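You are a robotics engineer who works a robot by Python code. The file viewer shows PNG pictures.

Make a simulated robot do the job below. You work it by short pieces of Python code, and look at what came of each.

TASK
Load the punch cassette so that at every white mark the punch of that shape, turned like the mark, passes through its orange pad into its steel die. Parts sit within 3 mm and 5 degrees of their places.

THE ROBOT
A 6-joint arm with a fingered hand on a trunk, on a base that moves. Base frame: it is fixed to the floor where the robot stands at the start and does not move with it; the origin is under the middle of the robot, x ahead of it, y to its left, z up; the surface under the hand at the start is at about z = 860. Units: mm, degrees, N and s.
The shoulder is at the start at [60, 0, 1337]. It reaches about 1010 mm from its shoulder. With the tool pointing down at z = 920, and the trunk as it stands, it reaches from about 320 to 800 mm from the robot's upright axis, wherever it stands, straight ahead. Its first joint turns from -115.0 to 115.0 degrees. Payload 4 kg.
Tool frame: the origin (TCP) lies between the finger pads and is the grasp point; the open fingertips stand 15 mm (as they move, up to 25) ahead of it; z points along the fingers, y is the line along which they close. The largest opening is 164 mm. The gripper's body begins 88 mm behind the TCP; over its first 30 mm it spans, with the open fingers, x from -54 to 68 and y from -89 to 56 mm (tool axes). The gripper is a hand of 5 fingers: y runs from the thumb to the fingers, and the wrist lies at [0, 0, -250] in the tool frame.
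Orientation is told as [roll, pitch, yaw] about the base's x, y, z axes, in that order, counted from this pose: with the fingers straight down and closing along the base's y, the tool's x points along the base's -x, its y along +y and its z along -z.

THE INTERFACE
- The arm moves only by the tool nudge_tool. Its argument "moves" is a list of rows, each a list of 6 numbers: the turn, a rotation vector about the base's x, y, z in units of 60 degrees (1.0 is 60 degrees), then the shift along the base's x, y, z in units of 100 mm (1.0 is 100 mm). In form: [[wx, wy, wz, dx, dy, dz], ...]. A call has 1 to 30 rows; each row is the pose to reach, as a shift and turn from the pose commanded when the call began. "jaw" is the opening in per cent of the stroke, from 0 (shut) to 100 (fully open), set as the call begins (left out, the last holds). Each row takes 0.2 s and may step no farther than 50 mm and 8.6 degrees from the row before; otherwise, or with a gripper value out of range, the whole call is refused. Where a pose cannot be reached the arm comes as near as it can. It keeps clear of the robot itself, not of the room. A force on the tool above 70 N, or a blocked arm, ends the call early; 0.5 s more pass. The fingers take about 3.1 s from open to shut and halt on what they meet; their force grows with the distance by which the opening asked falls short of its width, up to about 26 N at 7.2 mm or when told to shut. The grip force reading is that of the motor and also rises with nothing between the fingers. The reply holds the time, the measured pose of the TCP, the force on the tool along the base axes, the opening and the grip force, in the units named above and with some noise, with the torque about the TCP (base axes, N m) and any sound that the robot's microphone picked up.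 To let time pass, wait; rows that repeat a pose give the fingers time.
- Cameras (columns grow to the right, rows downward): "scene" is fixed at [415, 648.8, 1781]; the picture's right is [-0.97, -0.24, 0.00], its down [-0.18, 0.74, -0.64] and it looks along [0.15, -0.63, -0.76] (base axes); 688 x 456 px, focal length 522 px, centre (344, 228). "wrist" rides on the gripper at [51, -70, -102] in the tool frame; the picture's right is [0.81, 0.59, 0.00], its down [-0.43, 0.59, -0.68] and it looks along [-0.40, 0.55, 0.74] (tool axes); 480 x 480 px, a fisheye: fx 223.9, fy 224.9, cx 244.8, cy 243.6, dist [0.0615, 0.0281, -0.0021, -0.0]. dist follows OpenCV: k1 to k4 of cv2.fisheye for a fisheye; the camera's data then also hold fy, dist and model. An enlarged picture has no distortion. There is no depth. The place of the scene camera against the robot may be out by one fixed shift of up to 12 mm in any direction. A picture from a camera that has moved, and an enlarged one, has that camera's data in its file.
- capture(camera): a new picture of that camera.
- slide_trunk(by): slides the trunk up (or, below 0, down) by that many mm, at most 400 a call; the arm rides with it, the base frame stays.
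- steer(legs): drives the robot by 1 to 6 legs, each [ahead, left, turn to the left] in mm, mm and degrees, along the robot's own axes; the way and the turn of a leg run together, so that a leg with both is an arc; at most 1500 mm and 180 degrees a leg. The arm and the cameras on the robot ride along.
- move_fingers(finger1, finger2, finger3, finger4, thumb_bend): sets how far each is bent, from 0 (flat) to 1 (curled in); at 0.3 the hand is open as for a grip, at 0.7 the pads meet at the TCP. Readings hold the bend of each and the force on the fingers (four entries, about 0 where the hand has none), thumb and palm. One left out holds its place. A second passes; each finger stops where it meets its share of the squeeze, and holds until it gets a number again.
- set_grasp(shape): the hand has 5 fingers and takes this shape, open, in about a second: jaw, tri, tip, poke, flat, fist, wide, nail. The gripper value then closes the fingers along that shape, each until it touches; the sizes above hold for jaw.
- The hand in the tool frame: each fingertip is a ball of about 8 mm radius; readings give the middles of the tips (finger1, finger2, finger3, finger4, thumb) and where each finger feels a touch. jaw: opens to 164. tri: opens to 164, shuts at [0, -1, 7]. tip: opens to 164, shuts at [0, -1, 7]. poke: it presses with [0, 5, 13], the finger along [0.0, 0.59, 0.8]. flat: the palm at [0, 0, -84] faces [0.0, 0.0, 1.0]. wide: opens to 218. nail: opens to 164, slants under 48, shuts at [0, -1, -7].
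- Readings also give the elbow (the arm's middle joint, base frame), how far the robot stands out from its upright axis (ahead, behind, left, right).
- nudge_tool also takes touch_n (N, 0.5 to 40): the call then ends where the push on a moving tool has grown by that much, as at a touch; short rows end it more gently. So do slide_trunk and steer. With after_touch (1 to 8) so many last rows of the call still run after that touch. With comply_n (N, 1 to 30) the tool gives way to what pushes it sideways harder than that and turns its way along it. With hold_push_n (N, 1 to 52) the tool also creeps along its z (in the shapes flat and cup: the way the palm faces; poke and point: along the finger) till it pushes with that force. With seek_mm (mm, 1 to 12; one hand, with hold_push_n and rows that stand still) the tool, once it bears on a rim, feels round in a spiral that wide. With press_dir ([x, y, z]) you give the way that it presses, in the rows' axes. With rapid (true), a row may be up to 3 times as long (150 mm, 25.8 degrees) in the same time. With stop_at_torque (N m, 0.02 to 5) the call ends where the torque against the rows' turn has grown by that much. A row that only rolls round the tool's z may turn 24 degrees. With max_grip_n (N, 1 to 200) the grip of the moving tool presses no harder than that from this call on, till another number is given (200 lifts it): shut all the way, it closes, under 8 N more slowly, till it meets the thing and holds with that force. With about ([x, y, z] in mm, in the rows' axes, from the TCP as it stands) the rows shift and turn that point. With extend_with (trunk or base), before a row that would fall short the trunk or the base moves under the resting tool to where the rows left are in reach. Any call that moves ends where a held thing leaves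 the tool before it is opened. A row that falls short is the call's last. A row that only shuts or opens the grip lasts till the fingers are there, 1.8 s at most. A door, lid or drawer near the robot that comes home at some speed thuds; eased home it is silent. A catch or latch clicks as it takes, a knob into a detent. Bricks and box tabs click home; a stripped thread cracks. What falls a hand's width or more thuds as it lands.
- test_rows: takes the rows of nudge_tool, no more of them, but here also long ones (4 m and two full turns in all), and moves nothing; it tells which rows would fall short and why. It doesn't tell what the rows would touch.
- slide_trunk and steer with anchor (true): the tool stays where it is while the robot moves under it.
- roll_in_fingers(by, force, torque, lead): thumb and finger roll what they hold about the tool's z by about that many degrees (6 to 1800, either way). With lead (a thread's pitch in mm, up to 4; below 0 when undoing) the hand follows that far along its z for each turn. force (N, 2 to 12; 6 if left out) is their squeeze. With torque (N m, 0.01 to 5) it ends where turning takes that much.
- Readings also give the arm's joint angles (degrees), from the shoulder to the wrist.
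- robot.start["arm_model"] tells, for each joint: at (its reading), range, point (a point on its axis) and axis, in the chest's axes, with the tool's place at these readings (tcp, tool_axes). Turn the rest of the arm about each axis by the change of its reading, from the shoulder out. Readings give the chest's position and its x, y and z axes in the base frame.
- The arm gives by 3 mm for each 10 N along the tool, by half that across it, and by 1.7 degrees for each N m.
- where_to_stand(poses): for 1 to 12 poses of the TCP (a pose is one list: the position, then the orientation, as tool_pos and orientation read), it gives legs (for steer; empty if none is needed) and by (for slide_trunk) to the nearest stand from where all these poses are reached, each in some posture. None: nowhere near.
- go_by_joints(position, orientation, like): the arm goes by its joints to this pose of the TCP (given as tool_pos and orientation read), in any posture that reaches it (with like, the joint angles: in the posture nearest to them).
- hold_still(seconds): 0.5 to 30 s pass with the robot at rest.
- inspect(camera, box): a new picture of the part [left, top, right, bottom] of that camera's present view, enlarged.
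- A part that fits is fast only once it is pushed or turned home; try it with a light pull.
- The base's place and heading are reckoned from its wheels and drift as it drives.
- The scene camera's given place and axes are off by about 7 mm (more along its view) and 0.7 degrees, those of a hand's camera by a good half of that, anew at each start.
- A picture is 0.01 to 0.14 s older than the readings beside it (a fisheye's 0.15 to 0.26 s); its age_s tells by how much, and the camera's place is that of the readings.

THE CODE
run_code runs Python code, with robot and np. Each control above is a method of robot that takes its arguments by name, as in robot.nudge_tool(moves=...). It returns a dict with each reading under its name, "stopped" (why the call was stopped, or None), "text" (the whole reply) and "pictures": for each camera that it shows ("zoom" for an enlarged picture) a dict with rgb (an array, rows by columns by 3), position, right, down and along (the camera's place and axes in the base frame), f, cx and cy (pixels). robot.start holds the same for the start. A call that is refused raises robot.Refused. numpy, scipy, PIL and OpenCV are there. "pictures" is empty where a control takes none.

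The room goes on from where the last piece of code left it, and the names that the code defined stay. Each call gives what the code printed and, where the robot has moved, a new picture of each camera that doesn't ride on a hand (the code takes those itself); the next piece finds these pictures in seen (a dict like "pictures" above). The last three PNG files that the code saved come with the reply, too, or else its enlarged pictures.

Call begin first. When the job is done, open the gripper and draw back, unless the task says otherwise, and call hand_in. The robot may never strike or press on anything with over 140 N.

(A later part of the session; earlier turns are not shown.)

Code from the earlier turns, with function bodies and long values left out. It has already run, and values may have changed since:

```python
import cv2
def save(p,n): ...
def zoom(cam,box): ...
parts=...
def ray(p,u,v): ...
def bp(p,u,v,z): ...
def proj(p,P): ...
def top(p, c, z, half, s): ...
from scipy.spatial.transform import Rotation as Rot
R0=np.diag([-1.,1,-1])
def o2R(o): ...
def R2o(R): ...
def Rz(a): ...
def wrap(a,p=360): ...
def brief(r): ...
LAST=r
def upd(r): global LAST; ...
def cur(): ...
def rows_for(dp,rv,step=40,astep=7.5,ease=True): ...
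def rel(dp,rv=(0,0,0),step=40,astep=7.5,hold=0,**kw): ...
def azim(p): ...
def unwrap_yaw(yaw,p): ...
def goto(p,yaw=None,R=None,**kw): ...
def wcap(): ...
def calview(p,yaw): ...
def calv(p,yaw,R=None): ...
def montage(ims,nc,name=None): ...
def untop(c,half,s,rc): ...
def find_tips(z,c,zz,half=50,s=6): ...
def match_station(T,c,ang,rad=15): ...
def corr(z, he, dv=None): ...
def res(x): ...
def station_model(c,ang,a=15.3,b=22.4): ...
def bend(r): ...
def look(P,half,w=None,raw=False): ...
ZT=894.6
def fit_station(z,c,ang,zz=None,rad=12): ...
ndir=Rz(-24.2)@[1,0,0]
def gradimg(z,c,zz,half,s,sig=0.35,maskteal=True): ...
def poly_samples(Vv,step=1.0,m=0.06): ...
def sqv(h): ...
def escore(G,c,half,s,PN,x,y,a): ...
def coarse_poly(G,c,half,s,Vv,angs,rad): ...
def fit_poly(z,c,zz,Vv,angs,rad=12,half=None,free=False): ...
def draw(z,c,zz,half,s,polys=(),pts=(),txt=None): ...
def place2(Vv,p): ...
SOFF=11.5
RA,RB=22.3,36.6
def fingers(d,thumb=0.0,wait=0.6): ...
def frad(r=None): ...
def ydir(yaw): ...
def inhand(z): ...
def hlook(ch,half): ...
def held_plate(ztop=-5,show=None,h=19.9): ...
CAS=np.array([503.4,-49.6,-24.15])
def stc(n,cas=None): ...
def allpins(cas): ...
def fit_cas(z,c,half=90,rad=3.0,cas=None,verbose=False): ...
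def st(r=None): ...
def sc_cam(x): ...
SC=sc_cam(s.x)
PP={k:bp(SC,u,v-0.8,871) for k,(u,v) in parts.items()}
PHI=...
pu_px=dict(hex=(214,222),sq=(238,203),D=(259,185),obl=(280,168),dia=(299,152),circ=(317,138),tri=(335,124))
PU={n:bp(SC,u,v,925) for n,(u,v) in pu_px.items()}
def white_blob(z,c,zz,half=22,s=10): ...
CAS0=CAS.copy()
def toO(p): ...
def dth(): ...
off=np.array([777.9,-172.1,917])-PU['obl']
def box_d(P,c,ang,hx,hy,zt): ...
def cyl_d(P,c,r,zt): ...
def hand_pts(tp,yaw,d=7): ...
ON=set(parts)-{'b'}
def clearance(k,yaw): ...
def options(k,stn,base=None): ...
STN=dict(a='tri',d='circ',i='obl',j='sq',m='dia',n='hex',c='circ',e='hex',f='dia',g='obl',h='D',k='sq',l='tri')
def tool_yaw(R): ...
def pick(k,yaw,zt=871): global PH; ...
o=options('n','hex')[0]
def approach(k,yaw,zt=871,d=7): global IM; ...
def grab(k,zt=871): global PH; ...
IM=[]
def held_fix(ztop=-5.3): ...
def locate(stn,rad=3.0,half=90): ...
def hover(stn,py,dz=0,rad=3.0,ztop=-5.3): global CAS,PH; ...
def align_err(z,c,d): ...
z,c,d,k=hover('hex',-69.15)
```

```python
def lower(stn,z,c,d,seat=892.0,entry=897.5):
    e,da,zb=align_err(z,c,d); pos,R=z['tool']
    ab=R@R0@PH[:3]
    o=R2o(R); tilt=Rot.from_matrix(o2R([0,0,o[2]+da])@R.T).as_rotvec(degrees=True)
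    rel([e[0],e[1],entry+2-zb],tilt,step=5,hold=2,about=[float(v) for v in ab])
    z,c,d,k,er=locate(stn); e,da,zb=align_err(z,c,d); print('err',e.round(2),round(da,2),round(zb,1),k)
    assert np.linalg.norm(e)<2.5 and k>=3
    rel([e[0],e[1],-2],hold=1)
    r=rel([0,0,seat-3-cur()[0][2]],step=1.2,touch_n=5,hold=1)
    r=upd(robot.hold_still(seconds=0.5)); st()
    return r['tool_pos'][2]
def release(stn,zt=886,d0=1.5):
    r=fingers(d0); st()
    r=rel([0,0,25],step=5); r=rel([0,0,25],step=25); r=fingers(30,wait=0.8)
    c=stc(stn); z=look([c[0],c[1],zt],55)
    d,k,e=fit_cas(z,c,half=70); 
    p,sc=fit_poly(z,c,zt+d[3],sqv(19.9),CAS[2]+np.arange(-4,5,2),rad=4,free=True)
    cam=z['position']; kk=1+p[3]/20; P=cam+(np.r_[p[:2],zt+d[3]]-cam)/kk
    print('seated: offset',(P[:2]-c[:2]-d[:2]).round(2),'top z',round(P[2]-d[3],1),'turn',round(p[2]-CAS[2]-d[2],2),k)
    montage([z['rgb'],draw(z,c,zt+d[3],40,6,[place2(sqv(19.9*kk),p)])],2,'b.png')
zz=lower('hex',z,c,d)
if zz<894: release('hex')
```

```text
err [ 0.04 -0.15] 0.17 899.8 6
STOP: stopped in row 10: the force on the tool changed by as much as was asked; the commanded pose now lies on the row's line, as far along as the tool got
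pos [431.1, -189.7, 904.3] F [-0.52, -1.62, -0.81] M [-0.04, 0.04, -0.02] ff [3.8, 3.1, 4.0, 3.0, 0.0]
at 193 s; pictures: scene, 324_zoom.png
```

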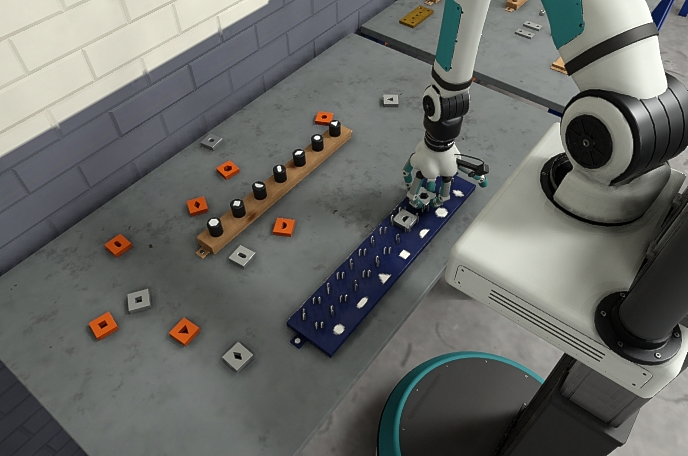

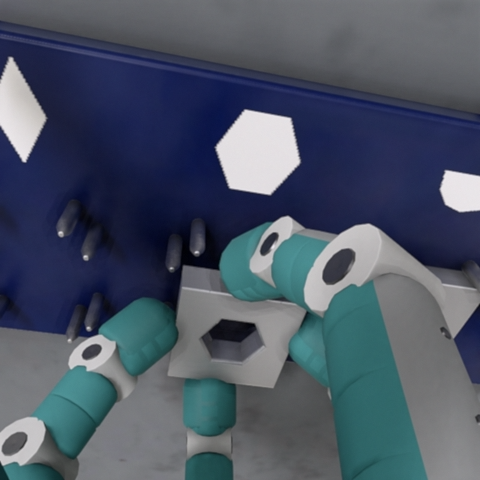

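```python
P2,sc,im=held_fix(); print(P2.round(2),sc)
z,c,d,k,er=locate('hex'); print(d,k,er,align_err(z,c,d))
r=upd(robot.hold_still(seconds=1.5)); print(r['text'])
montage([im,draw(z,c,ZT,70,4,pts=allpins(CAS)+d[:2])],2,'a.png')
```

```text
[-2.7  11.89 -5.3  44.5 ] 0.3838480859074957
[-0.33284283 -0.13556631 -0.26923857  0.14334823] 9 0.16788434365990326 (array([0.51845907, 0.7295801 ]), np.float64(-0.18786756480439948), np.float64(887.5883429083714))
time: 194.6
tool_pos: [431.3, -189.5, 904.6]
orientation: [0.2, -0.2, -68.8]
ft_force: [-1.4, -0.2, 0.6]
mean force: [0.0, 0.4, -0.15]
moment: [-0.03, 0.0, 0.0]
opening: 101.4
grasp_force: 0.0
shape: fingers
bend: [0.65, 0.57, 0.57, 0.65, 0.0]
finger forces: [0.0, 0.1, 0.0, 0.0, 0.0, 0.0]
fingertips: [[17.0, -5.4, 6.9], [20.8, 27.7, 6.5], [-19.9, 26.8, 5.9], [-17.6, -5.2, 7.2], [-0.3, -118.9, -12.9]]
joint angles: [24.3, 45.5, 0.0, 131.9, 4.5, 2.5, -74.2]
elbow: [389.6, -148.2, 1557.7]
trunk travel left (down, up): [-865.0, 125.0]
robot x, y, heading: [148.5, 87.2, -24.0]
stands out: [444.0, 331.0, 308.0, 311.0]
chest position: [152.5, 86.8, 1336.7]
chest axes: [[0.9137, -0.4064, -0.0012], [0.4064, 0.9137, -0.0001], [0.0012, -0.0004, 1.0]]
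at 195 s; pictures: scene, a.png
```

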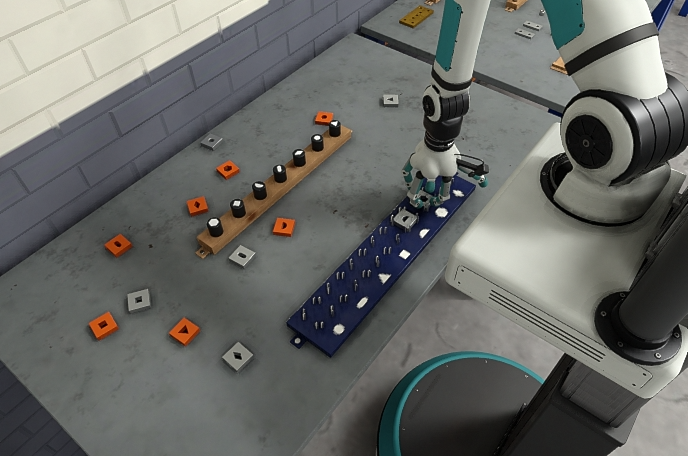

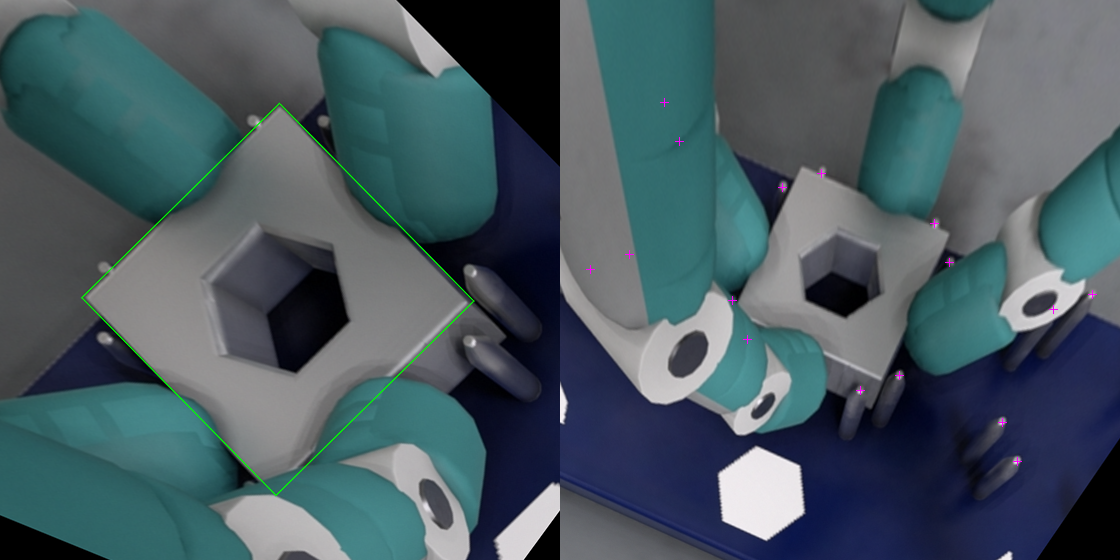

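```python
z0=look(stc('hex')+[0,0,886],45)
release('hex')
save(z0,'a.png')
```

```text
pos [431.3, -189.5, 904.6] F [-0.33, 0.11, -0.17] M [0.01, -0.01, 0.02] ff [0.0, 0.0, 0.1, 0.0, 0.0] 
seated: offset [-1.22 -0.15] top z 889.3 turn -0.0 13
at 200 s; pictures: scene, b.png, a.png
```

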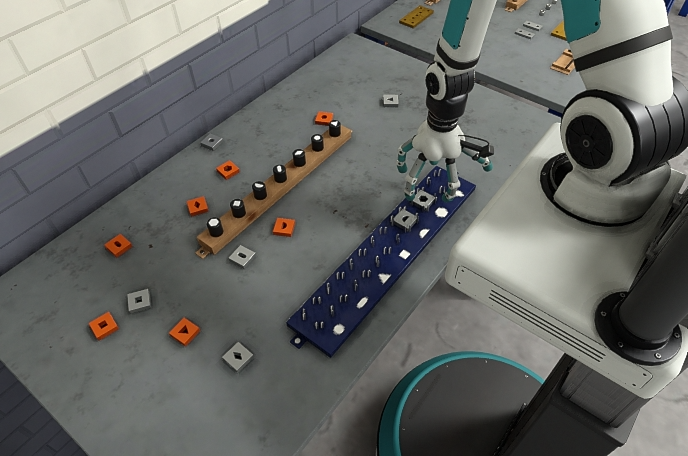

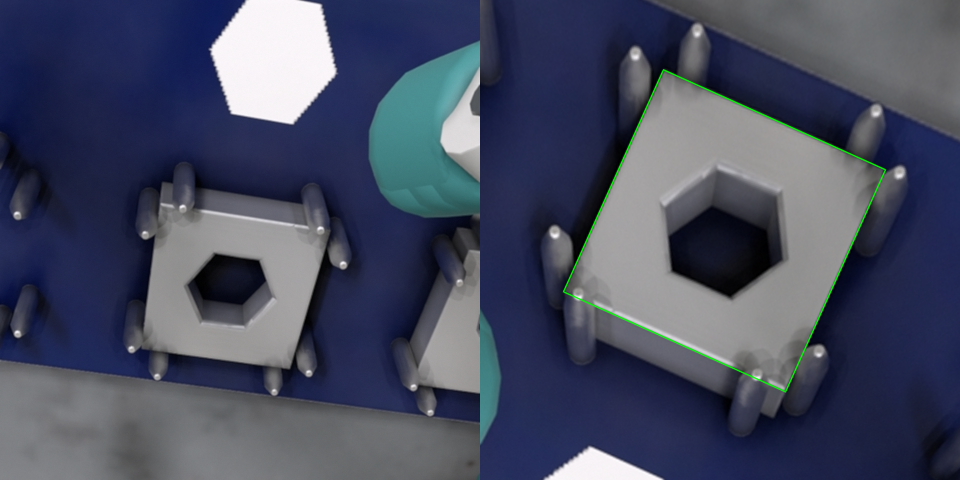

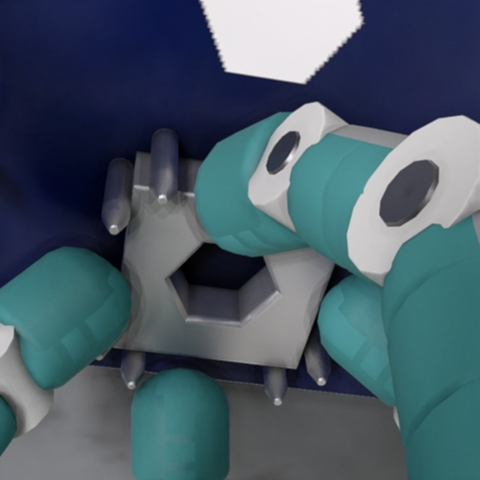

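```python
def press(target=7):
    for i in range(5):
        r=upd(robot.hold_still(seconds=0.5)); F=r['mean force'][2] if 'mean force' in r else r['ft_force'][2]
        if F>target-1.5: break
        rel([0,0,-min(2.0,max(0.5,(target-F)/2.8))])
    st(); print(frad())
approach('m',-161.6)
press(7)
fingers(1.5,wait=0.5); st(); print(frad())
r=fingers(-4,wait=1.0); st(); print(frad(),r.get('touch'))
P,a,sc,z,im2=held_plate(ztop=-4); print('in hand',P.round(2),round(a,1),round(sc,2))
rel([0,0,8],step=2,hold=3); st(); print(frad(),LAST.get('touch'))
P,a,sc,z,im3=held_plate(ztop=-4); print('in hand',P.round(2),round(a,1),round(sc,2))
r=upd(robot.hold_still(seconds=15)); st(); print(frad(),LAST.get('touch'))
P,a,sc,z,im4=held_plate(ztop=-4); print('in hand',P.round(2),round(a,1),round(sc,2))
montage([im2,im3,im4],3,'b.png')
```

```text
seen [716.7 268.2 -26.7] expected [719. 268.] -26.6 0.58
fine [715.2 269.1 -26.6] 0.71 corr [-0.1  0.7] [-0.  -0.2 -0.1]
STOP: stopped in row 13: the force on the tool changed by as much as was asked; the commanded pose now lies on the row's line, as far along as the tool got
pos [712.0, 281.3, 875.8] F [-0.5, 0.0, 0.4] M [0.02, 0.07, 0.01] ff [0.1, 0.1, 0.0, 0.6, 0.1] STOP
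pos [712.1, 280.7, 876.4] F [-1.38, -0.77, 6.3] M [0.0, 0.09, 0.01] ff [0.5, 1.1, 0.1, 4.1, 0.0] 
(array([29.7, 44.4, 42.4, 30.5]), array([6.5, 6.2, 5.5, 6.7]))
pos [711.8, 280.5, 876.3] F [-1.62, -1.13, 7.92] M [-0.08, 0.17, -0.02] ff [1.3, 0.0, 1.5, 5.3, 0.0] 
(array([24.4, 39. , 38.6, 26.4]), array([8.4, 7.2, 8.5, 8.4]))
pos [712.0, 280.6, 876.2] F [0.32, -0.82, 6.03] M [-0.15, 0.1, -0.01] ff [4.5, 4.4, 9.9, 5.3, 0.0] 
(array([16.9, 33. , 36.2, 22.5]), array([7.2, 6.7, 7.5, 7.1])) [[10.9, -3.0, 6.7], [15.3, 22.8, 7.6], [-18.7, 25.6, 10.3], [-17.5, -3.6, 10.7], None]
in hand [ 1.42 11.78 -4.85] 49.0 0.35
pos [712.6, 279.5, 881.3] F [0.35, 0.37, -0.38] M [0.04, 0.01, -0.01] ff [1.2, 1.0, 1.7, 1.9, 0.1] 
(array([15.5, 34.6, 36. , 20.3]), array([4.4, 6.5, 6.8, 6.8])) [[11.6, -2.7, 10.2], [16.4, 23.6, 9.6], [-17.9, 24.0, 10.3], [-16.4, 0.5, 10.0], None]
in hand [ 0.26 11.72 -7.  ] 45.4 0.27
pos [710.6, 281.3, 884.4] F [-1.24, 0.57, 4.65] M [-0.1, 0.0, -0.03] ff [2.2, 1.6, 3.9, 2.2, 0.1] 
(array([17. , 33.8, 33.5, 18. ]), array([5.7, 4.4, 5.6, 5.4])) [[13.9, -1.2, 12.9], [16.9, 23.9, 12.6], [-17.1, 23.6, 11.2], [-16.3, 0.7, 12.8], None]
in hand [-3.52 10.58 -8.05] 49.1 0.21
at 236 s; pictures: scene, a.png, b.png
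```

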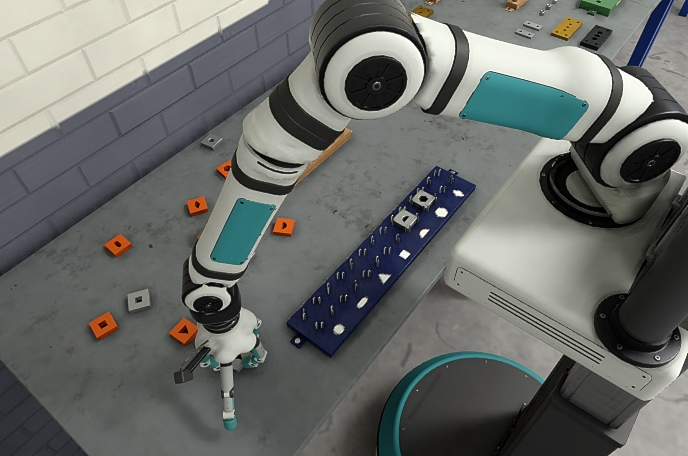

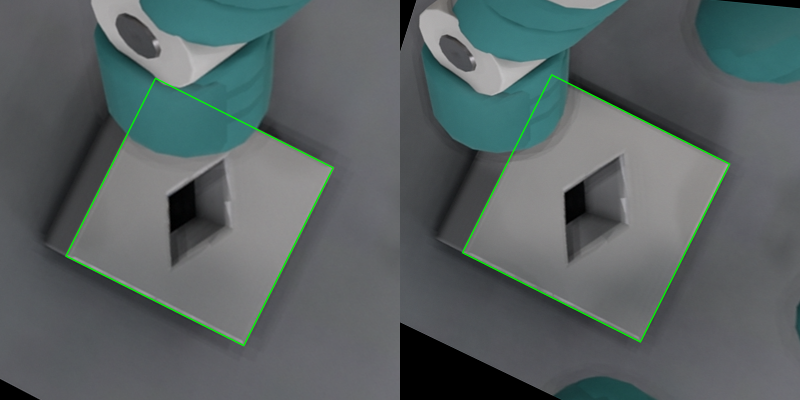

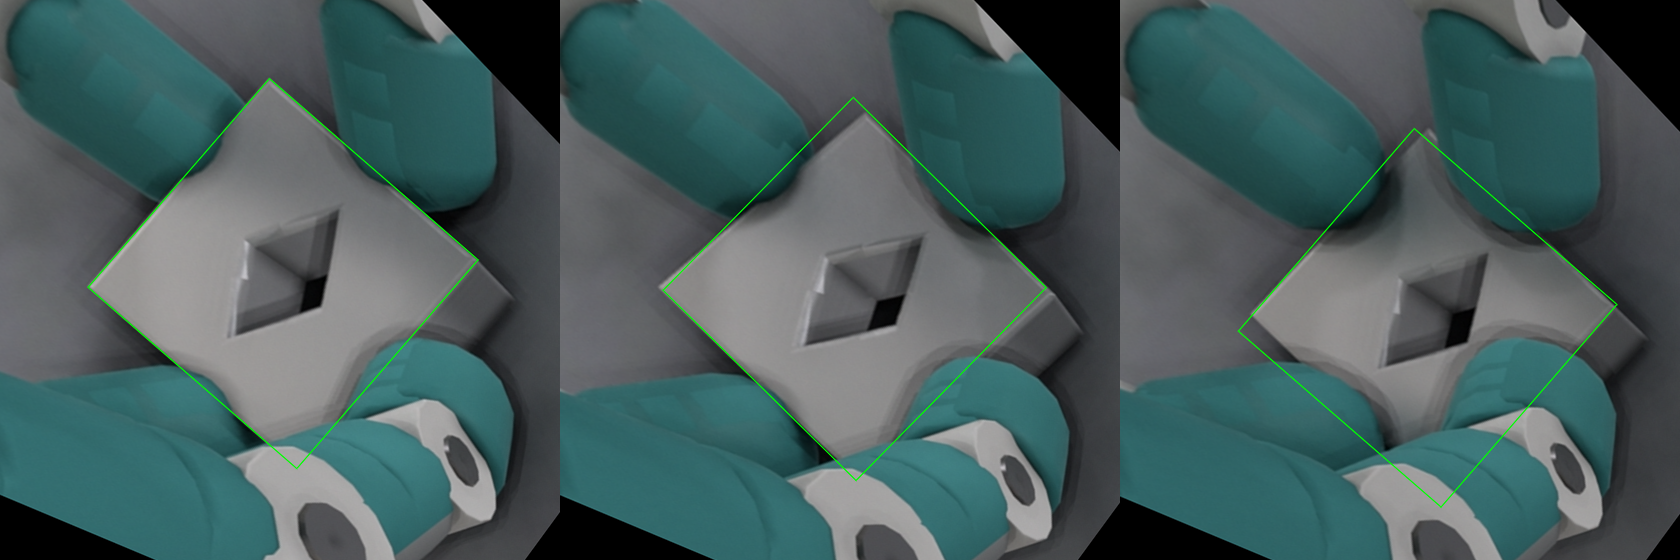

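```python
rel([0,0,3]); fingers(7); rel([0,0,20],step=10)
z=look(PP['m'][:3],50); p,sc=fit_poly(z,PP['m'],871,sqv(19.9),-26+np.arange(-10,11,2),rad=15); print(p,sc)
dphi=p[2]-PP['m'][3]; PP['m']=np.r_[p[:2],871,p[2]]; PHI['m']=(p[2],180)
approach('m',p[2]-135)
r=upd(robot.hold_still(seconds=0.5)); st()
fingers(3,wait=0.5); st(); print(frad())
fingers(0.5,wait=0.5); st(); print(frad())
r=fingers(-4,wait=1.5); st(); print(frad(),r.get('touch'))
ims=[]
def chk(zt=-4.5):
    P,sc,im=held_fix(zt); ims.append(im); f=np.array(LAST['fingertips'])[:4]; t=LAST.get('touch')
    print('t',LAST['time'],'hand',P.round(2),round(sc,2),'ff',LAST['finger forces'][:4],'Fz',LAST.get('mean force',[0,0,0])[2],'tipz',f[:,2],'touchz',[q[2] if q else None for q in t[:4]] if t else None)
chk()
rel([0,0,6],step=2,hold=3); chk()
for i in range(2):
    upd(robot.hold_still(seconds=15)); chk()
montage(ims,2,'b.png')
```

```text
[718.21814302 265.03501328 -25.12621454] 0.4850976027117024
seen [716.8 266.7 -25.1] expected [718.2 265. ] -25.1 0.59
fine [718.8 267.9 -25.3] 0.7 corr [-0.1  1.5] [ 0.   0.1 -0.2]
STOP: stopped in row 13: the force on the tool changed by as much as was asked; the commanded pose now lies on the row's line, as far along as the tool got
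pos [712.7, 279.0, 876.2] F [1.1, 0.8, 0.5] M [-0.03, -0.05, -0.01] ff [0.3, 0.0, 0.5, 0.1, 0.0] STOP
pos [713.0, 278.1, 876.9] F [0.39, 0.11, -0.25] M [-0.02, 0.04, -0.01] ff [0.0, 0.0, 0.0, 0.0, 0.0] 
pos [713.0, 278.1, 876.9] F [-0.22, -0.14, 0.01] M [0.0, 0.04, 0.0] ff [0.0, 0.0, 0.1, 0.0, 0.1] 
(array([26.5, 41.2, 40.7, 27.7]), array([5.9, 6.2, 6.2, 5.8]))
pos [713.0, 278.1, 876.9] F [-0.51, -0.05, 0.01] M [-0.02, -0.02, 0.01] ff [0.0, 0.0, 0.0, 0.1, 0.1] 
(array([24. , 38.4, 38.6, 24.5]), array([6.3, 5.6, 5.9, 6.5]))
pos [713.0, 278.1, 877.1] F [0.26, -0.59, 0.69] M [-0.01, -0.07, -0.01] ff [5.1, 4.6, 2.8, 6.2, 0.0] 
(array([19.6, 35.2, 35.4, 19.1]), array([6.6, 7. , 7.5, 6.4])) [[14.7, -2.4, 7.1], [15.6, 24.4, 7.0], [-16.7, 24.8, 7.5], [-14.2, -2.2, 7.4], None]
t 254.7 hand [-0.63 10.93 -4.5  45.3 ] 0.35 ff [5.1, 4.6, 2.8, 6.2] Fz 0.69 tipz [6.6 7.  7.5 6.4] touchz [7.1, 7.0, 7.5, 7.4]
t 256.5 hand [-0.5  10.57 -4.5  46.89] 0.3 ff [5.2, 4.3, 2.7, 6.4] Fz -1.23 tipz [6.6 8.4 7.5 6.4] touchz [7.0, 6.5, 6.6, 7.0]
t 271.5 hand [-0.62 10.46 -4.5  46.72] 0.29 ff [5.2, 4.4, 2.7, 6.4] Fz -1.33 tipz [6.6 8.4 7.5 6.4] touchz [7.5, 7.1, 7.4, 7.1]
t 286.5 hand [-0.58 10.49 -4.5  46.7 ] 0.29 ff [5.2, 4.3, 2.8, 6.3] Fz -1.35 tipz [6.6 8.4 7.5 6.4] touchz [6.8, 7.5, 6.4, 7.3]
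at 287 s; pictures: scene, a.png, b.png
```

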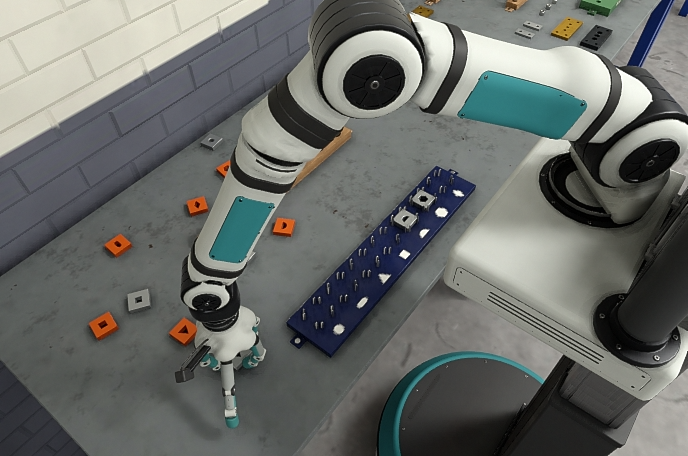

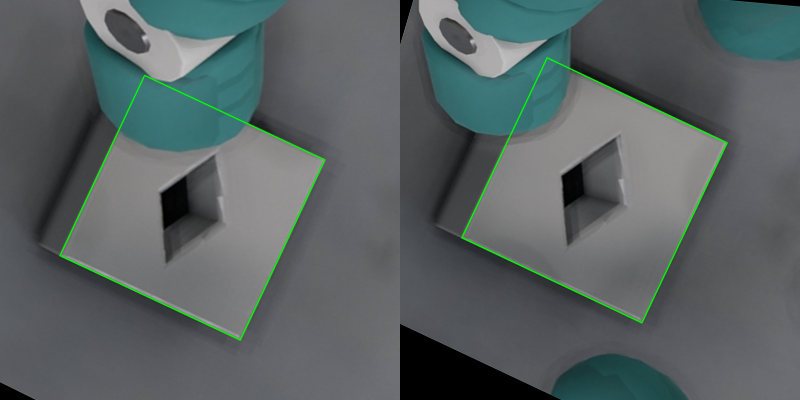

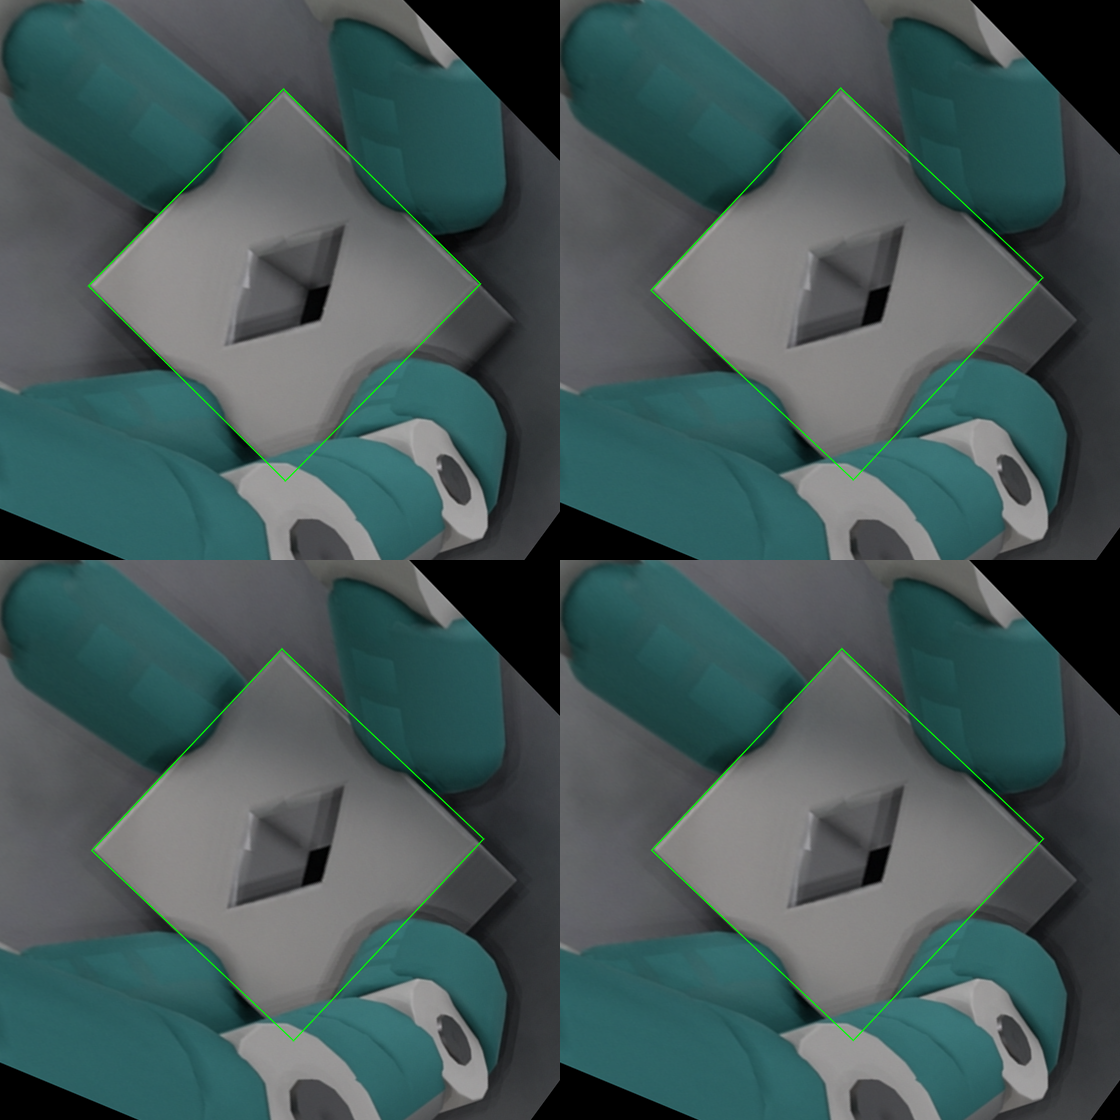

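```python
ON.discard('m')
PH=np.array([-0.4,11.4,-5.6,45.2])
def hover(stn,py,dz=0,rad=3.0):
    global PH,CAS
    c=stc(stn); yaw=py+dth(); tp=c-SOFF*ydir(yaw)
    goto([tp[0],tp[1],950+dz],yaw,step=25,astep=6)
    goto([tp[0],tp[1],922+dz],yaw,step=15); upd(robot.hold_still(seconds=0.5)); st()
    P,sc,im=held_fix(PH[2]); print('in hand now',P.round(2),round(sc,2),'at grasp',PH.round(2))
    z,c,d,k,e=locate(stn,rad); print('pins',d.round(2),k,round(e,2))
    montage([im,draw(z,c,ZT,70,4,pts=allpins(CAS)+d[:2])],2,'a.png')
    return z,c,d,k,P
rel([0,0,950-cur()[0][2]],step=15)
z,c,d,k,P=hover('dia',-159.15); print(align_err(z,c,d))
```

```text
pos [406.5, -240.4, 923.4] F [-0.05, 0.57, -1.01] M [0.01, 0.04, 0.0] ff [4.8, 4.2, 2.9, 5.6, 0.0] 
in hand now [-0.77 11.42 -5.6  46.24] 0.29 at grasp [-0.4 11.4 -5.6 45.2]
pins [ 0.28  0.78 -0.06 -0.68] 8 0.23
(array([1.3861985 , 0.28034034]), np.float64(-0.4080926835264336), np.float64(906.543924596558))
at 295 s; pictures: scene, a.png
```

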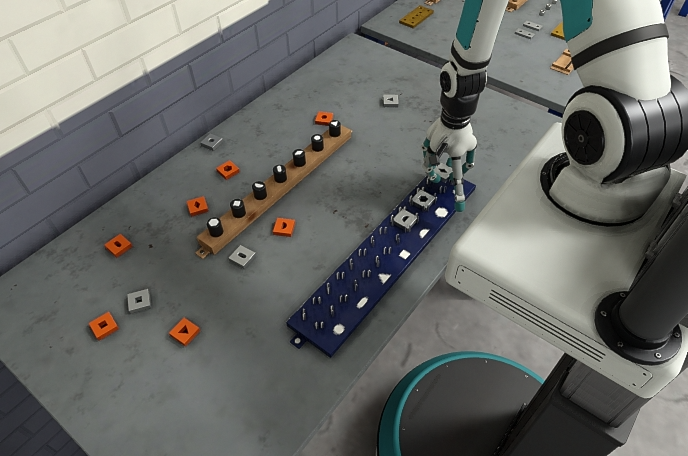

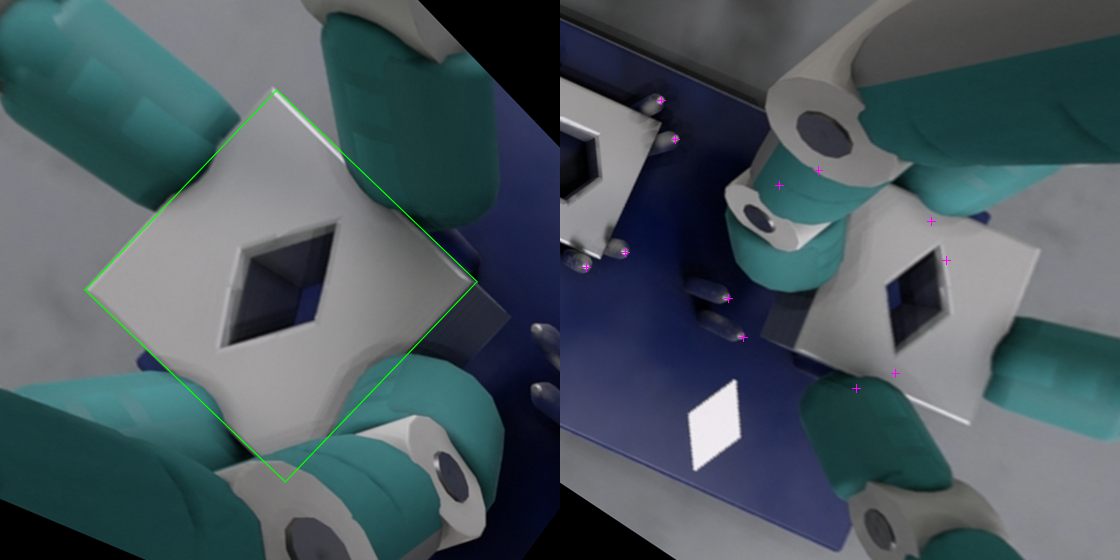

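```python
PH=np.array([-0.5,11.7,-5.6,45.4])
zz=lower('dia',z,c,d)
if zz<894.5: release('dia')
```

```text
err [-0.23  0.57] -0.26 900.6 7
STOP: stopped in row 21: the force on the tool changed by as much as was asked; the commanded pose now lies on the row's line, as far along as the tool got
pos [409.1, -241.2, 893.0] F [0.25, 2.42, -1.09] M [0.0, -0.01, 0.02] ff [3.9, 3.3, 3.0, 3.0, 0.0] 
pos [408.5, -239.5, 892.5] F [-0.17, -0.35, -0.08] M [-0.04, -0.03, -0.06] ff [0.0, 0.0, 0.0, 0.0, 0.0] 
seated: offset [0.56 0.16] top z 888.0 turn 0.14 11
at 308 s; pictures: scene, b.png
```

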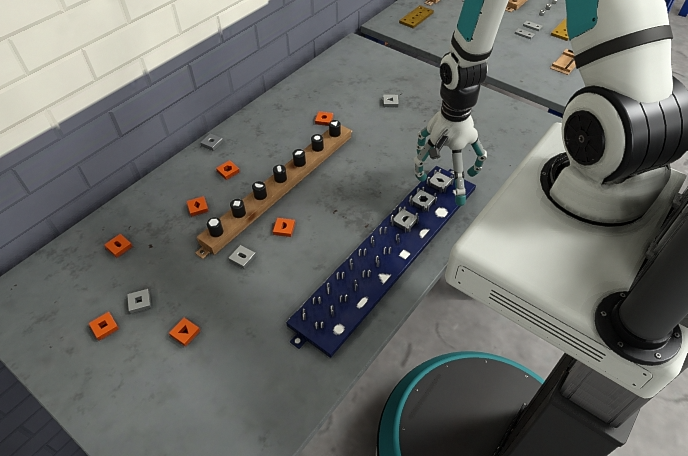

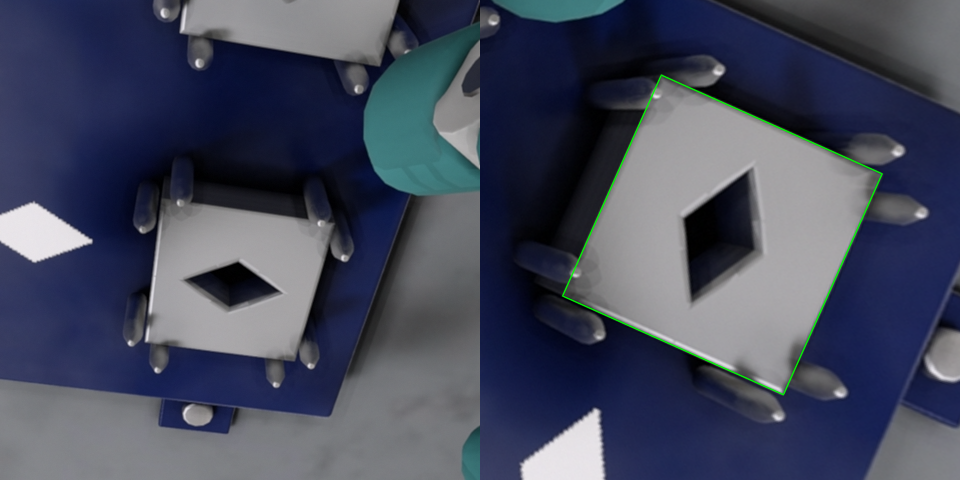

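```python
rel([0,0,970-cur()[0][2]])
c=PP['i'][:3]
goto([c[0],c[1],970],-114)
upd(robot.set_grasp(shape='jaw'))
z=look(c,60); p,sc=fit_poly(z,c,871,sqv(19.9),PP['i'][3]+np.arange(-6,7,2),rad=15); print(p,sc)
im0=draw(z,c,871,70,4,[place2(sqv(19.9),p)])
r=rel([0,0,0],jaw=4,hold=6); r=upd(robot.hold_still(seconds=1.5)); print(r['fingertips'],r['opening'])
goto([p[0]-2*ndir[0],p[1]-2*ndir[1],930],-114,step=15)
zs=zoom('scene',[200,170,300,290])
save(im0,'a.png'); save(zs,'b.png'); save(wcap(),'c.png')
```

```text
[791.12012928  51.2419271  -17.48470799] 0.7610335769992168
[[10.5, -3.3, 7.3], [6.8, 10.5, 7.0], [-6.6, 9.6, 7.3], [-10.8, -4.2, 6.7], [-0.6, -12.7, 6.8]] 7.7
at 321 s; pictures: scene, a.png, b.png, c.png
```

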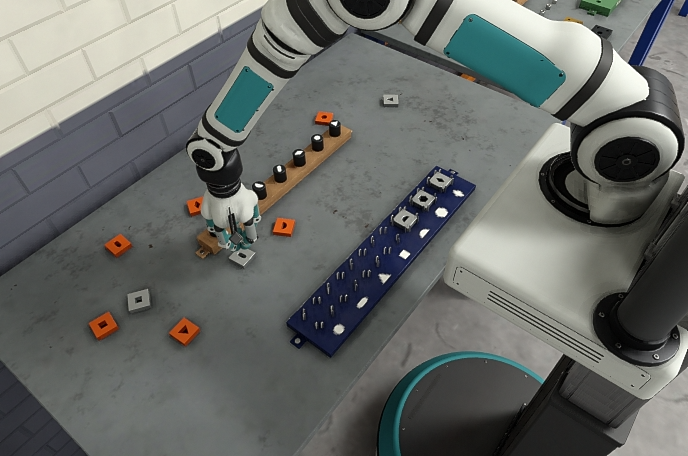

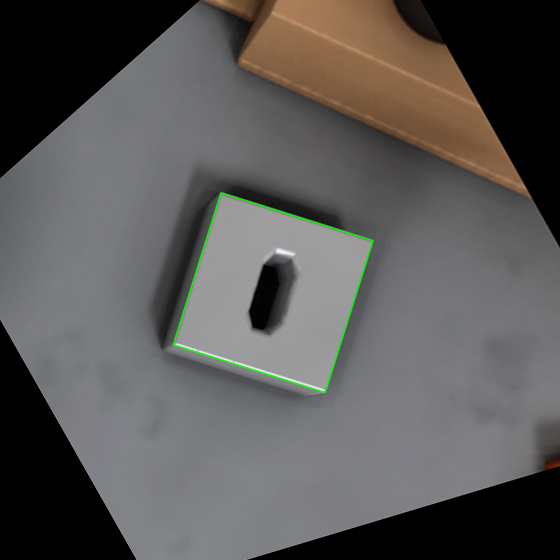

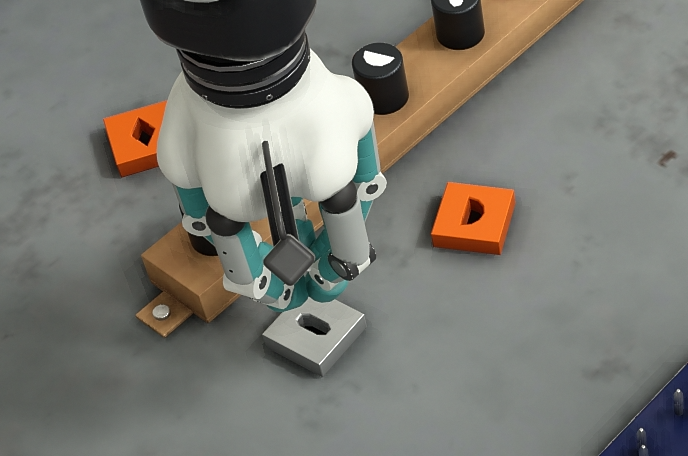

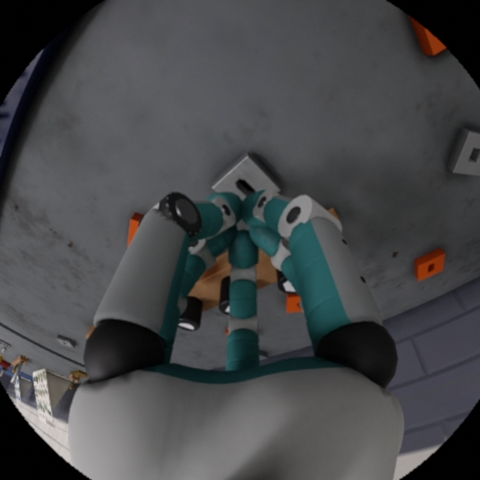

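```python
rel([0,0,-25],step=2,touch_n=3); st()
r=rel([0,0,-24],step=1.2,touch_n=4); st(); print(r.get('touch'))
assert r['tool_pos'][2]<891
press(5)
r=rel(-40*ndir,step=3,hold=1); st()
rel([0,0,60],step=10)
upd(robot.move_fingers(finger1=0.3,finger2=0.3,finger3=0.3,finger4=0.3,thumb_bend=0.0)); upd(robot.hold_still(seconds=2))
c=np.r_[p[:2],871]-40*ndir
z=look(c,70); p,sc=fit_poly(z,c,871,sqv(19.9),PP['i'][3]+np.arange(-20,21,2),rad=42); print(p,sc,c)
save(draw(z,c,871,70,4,[place2(sqv(19.9),p)]),'a.png')
```

```text
pos [787.0, 50.2, 905.8] F [0.4, 0.1, -0.1] M [-0.03, 0.02, -0.01] ff [0.1, 0.1, 0.1, 0.1, 0.0] 
STOP: stopped in row 17: the force on the tool changed by as much as was asked; the commanded pose now lies on the row's line, as far along as the tool got
pos [788.2, 50.4, 889.4] F [0.3, -1.2, 0.0] M [-0.07, -0.03, -0.02] ff [0.1, 0.0, 0.0, 0.0, 0.0] STOP
None
pos [788.0, 50.3, 888.9] F [0.02, -0.35, 5.52] M [-0.05, 0.0, -0.01] ff [0.0, 0.0, 5.4, 0.0, 0.0] 
(array([11. , 12.5, 12.6, 11.6]), array([7.3, 7. , 6.9, 6.7]))
pos [752.1, 68.1, 886.4] F [-0.3, -0.1, 0.1] M [-0.02, 0.0, -0.03] ff [0.0, 0.0, 0.0, 0.1, 0.0] 
[789.28454103  51.48182991 -17.50708104] 0.7244169965338548 [754.63532463  67.63884846 871.        ]
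at 339 s; pictures: scene, a.png
```

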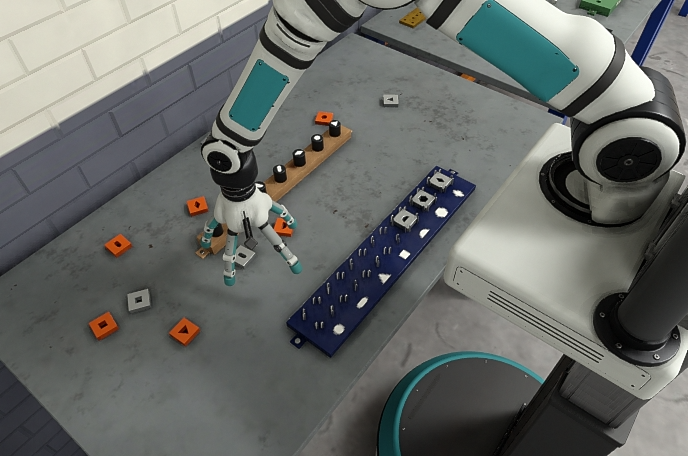

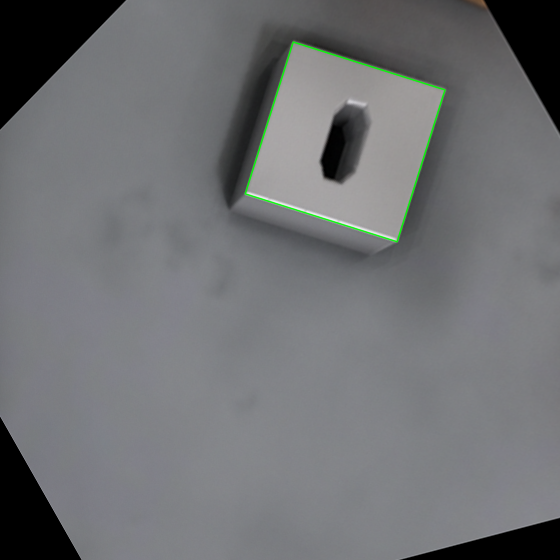

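```python
PP['i']=np.r_[790,51.3,871,-17.5]
def szoom(P,half):
    S=dict(SC); uv=proj(SC,np.asarray(P,float)); dist=np.linalg.norm(P-SC['position']); s=half*522.5/dist
    z=zoom('scene',np.clip([uv[0]-s,uv[1]-s,uv[0]+s,uv[1]+s],0,[688,456,688,456]).round())
    for kk in ['position','right','down','along']: z[kk]=SC[kk]
    return z
def plane_view(z,O,u,rr=(-130,130),hh=(-30,130),s=4):
    R_,H_=np.meshgrid(np.arange(rr[0],rr[1],1/s),np.arange(hh[1],hh[0],-1/s))
    uv=proj(z,O+R_[...,None]*u+H_[...,None]*np.array([0,0,1.])).astype(np.float32)
    im=cv2.remap(z['rgb'],uv[...,0],uv[...,1],cv2.INTER_CUBIC)
    for a in range(rr[0],rr[1],20): cv2.line(im,((a-rr[0])*s,0),((a-rr[0])*s,im.shape[0]),(255,255,0),1); cv2.putText(im,str(a),((a-rr[0])*s+2,12),0,.4,(255,255,0))
    for a in range(hh[0],hh[1],20): cv2.line(im,(0,(hh[1]-a)*s),(im.shape[1],(hh[1]-a)*s),(255,255,0),1); cv2.putText(im,str(a),(0,(hh[1]-a)*s-2),0,.4,(255,255,0))
    return im
T=np.array([600,-230,960.]); v=T-SC['position']; va=np.degrees(np.arctan2(v[1],v[0]))
ims=[]
fingers(4,wait=0)
for ang,fi in [(54,1),(-18,0)]:
    hdir=180-ang   # direction of that finger in the hand frame
    yaw=va+90-hdir
    goto(T,yaw); upd(robot.hold_still(seconds=1)); print(frad())
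    z=szoom(T+[0,0,40],120); ims.append(plane_view(z,cur()[0],Rz(va+90)@[1,0,0],rr=(-40,120),hh=(-40,120)))
montage(ims,2,'a.png')
```

```text
(array([29.1, 40.8, 40.3, 28.6]), array([7.1, 8. , 6.8, 6.9]))
(array([29.1, 40.8, 40.3, 28.6]), array([7.1, 8. , 6.8, 6.9]))
at 348 s; pictures: scene, a.png
```

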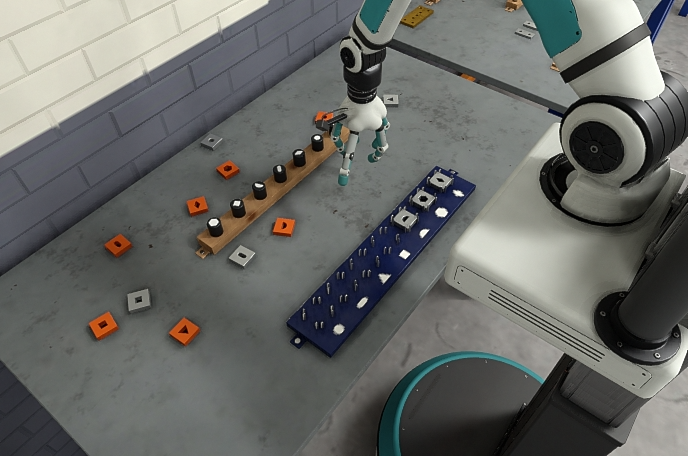

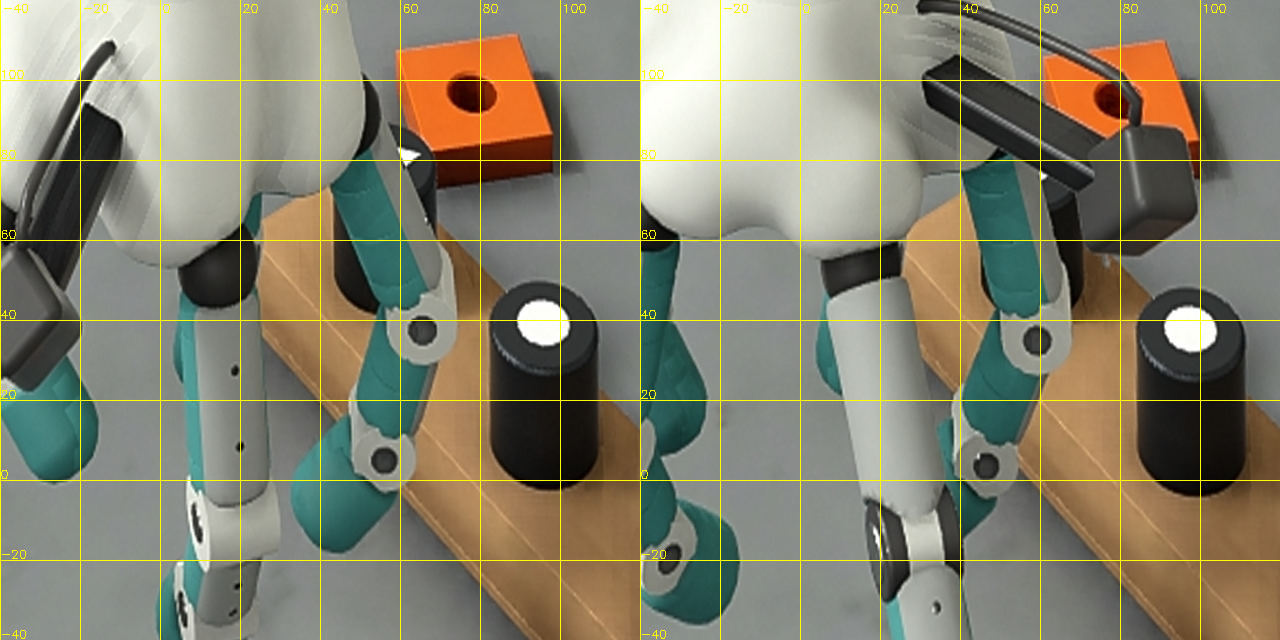

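```python
def fingers(d,thumb=0.0,wait=0.6):
    d=np.broadcast_to(np.asarray(d,float),(4,))
    r=upd(robot.move_fingers(finger1=bend(RA+d[0]/0.891),finger4=bend(RA+d[3]/0.891),finger2=bend(RB+d[1]/0.988),finger3=bend(RB+d[2]/0.988),thumb_bend=thumb))
    if wait: r=upd(robot.hold_still(seconds=wait))
    return r
def approach(k,yaw,zt=871,d=7,zh=945):
    global IM
    c=toO(PP[k][:3]); th=PP[k][3]+dth(); yaw=yaw+dth()
    p0,_=cur()
    if p0[2]<zh-3: rel([0,0,zh-p0[2]])
    fingers(d,wait=0)
    tp=c-SOFF*ydir(yaw)
    goto([tp[0],tp[1],zh+10],yaw); goto([tp[0],tp[1],zh-10],yaw); upd(robot.hold_still(seconds=0.5))
    z=look(c,55); p,sc=fit_poly(z,c,zt,sqv(19.9),th+np.arange(-6,7,2),rad=20); im0=draw(z,c,zt,40,5,[place2(sqv(19.9),p)])
    print('seen',p.round(1),'expected',c[:2].round(1),round(th,1),round(sc,2))
    save(im0,'a.png'); assert sc>0.3
    c=np.r_[p[:2],zt]; yaw=yaw+p[2]-th; th=p[2]; tp=c-SOFF*ydir(yaw)
    goto([tp[0],tp[1],zh-15],yaw,step=15)
    r=goto([tp[0],tp[1],897],yaw,step=4,touch_n=4); assert not r['stopped']
    upd(robot.hold_still(seconds=0.5))
    z=look(c,40); p,sc=fit_poly(z,c,zt,sqv(19.9),th+np.arange(-4,5,2),rad=5); im1=draw(z,c,zt,40,5,[place2(sqv(19.9),p)])
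    pos,R=z['tool']; yaw=yaw+p[2]-th; tp=np.r_[p[:2],0]-SOFF*ydir(yaw); e=tp-pos
    rv=Rot.from_matrix(o2R([0,0,yaw])@R.T).as_rotvec(degrees=True)
    print('fine',p.round(1),round(sc,2),'corr',e[:2].round(1),rv.round(1))
    IM=[im0,im1]; montage(IM,2,'a.png')
    assert np.linalg.norm(e[:2])<5 and abs(rv[2])<3
    rel([e[0],e[1],-3],rv,step=8,hold=1)
    r=rel([0,0,-24],step=1.2,touch_n=3); st()
    assert r['stopped'] and r['tool_pos'][2]<879.5
    for i in range(5):
        rel([0,0,0.5],hold=1); r=upd(robot.hold_still(seconds=0.5))
        if max(r['finger forces'][:4])<0.25: break
    st(); print(frad())
def grab(k,ztop=-5.6):
    global PH
    fingers(np.minimum(3,3),wait=0.5) if False else None
    fingers(2,wait=0.5); st(); fingers(0.5,wait=0.5); r=fingers(-4,wait=1.5); print(frad(),r['finger forces'],'touch z',[q[2] if q else None for q in r.get('touch',[])])
    PH,sc,im2=held_fix(ztop); print('in hand',PH.round(2),round(sc,2))
    assert min(r['finger forces'][:4])>1.5
    rel([0,0,5],step=2.5); r=upd(robot.hold_still(seconds=2)); st()
    P,sc,im3=held_fix(ztop); print('lifted',P.round(2),round(sc,2),'touch z',[q[2] if q else None for q in r.get('touch',[])])
    montage(IM+[cv2.resize(i,(400,400),interpolation=cv2.INTER_AREA) for i in (im2,im3)],4,'a.png')
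    assert min(r['finger forces'][:4])>1.5 and np.linalg.norm(P[:2]-PH[:2])<1.5
    rel([0,0,950-cur()[0][2]],step=12); st(); ON.discard(k)
approach('i',-62.5,d=[5,7,2.5,7]); grab('i')
```

```text
seen [790.3  50.7 -17.6] expected [790.   51.3] -17.5 0.56
fine [790.3  51.3 -17.7] 0.75 corr [-1.1  2. ] [-0.  -0.1 -0.1]
STOP: stopped in row 18: the force on the tool changed by as much as was asked; the commanded pose now lies on the row's line, as far along as the tool got
pos [779.6, 47.3, 876.0] F [-2.7, 1.6, 0.7] M [0.01, -0.05, 0.01] ff [0.1, 0.0, 3.6, 0.0, 0.0] STOP
pos [780.2, 47.6, 877.8] F [-0.63, 0.62, 0.29] M [-0.02, -0.01, -0.02] ff [0.0, 0.0, 0.0, 0.0, 0.0] 
(array([27.8, 45.4, 38.7, 30.3]), array([5.6, 6.7, 7.8, 6.4]))
pos [779.8, 47.7, 877.5] F [0.13, 0.07, 0.29] M [0.0, -0.03, 0.01] ff [0.0, 0.0, 0.0, 0.0, 0.0] 
(array([19.5, 35.1, 34.5, 18.6]), array([6.9, 8.3, 7.5, 7.3])) [4.9, 3.4, 3.5, 5.4, 0.1, 0.1] touch z [6.8, 7.0, 7.2, 7.4, None]
in hand [-0.98 11.07 -5.6  43.38] 0.37
pos [779.9, 47.0, 880.6] F [0.11, 0.12, -1.29] M [0.01, 0.01, 0.0] ff [5.0, 3.2, 3.4, 5.5, 0.0] 
lifted [-1.04 10.49 -5.6  44.39] 0.37 touch z [6.6, 7.5, 7.7, 7.6, None]
pos [779.0, 46.9, 952.7] F [0.1, 0.2, -0.9] M [0.0, 0.01, -0.02] ff [5.1, 3.2, 3.5, 5.5, 0.0]
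at 374 s; pictures: scene, a.png
```

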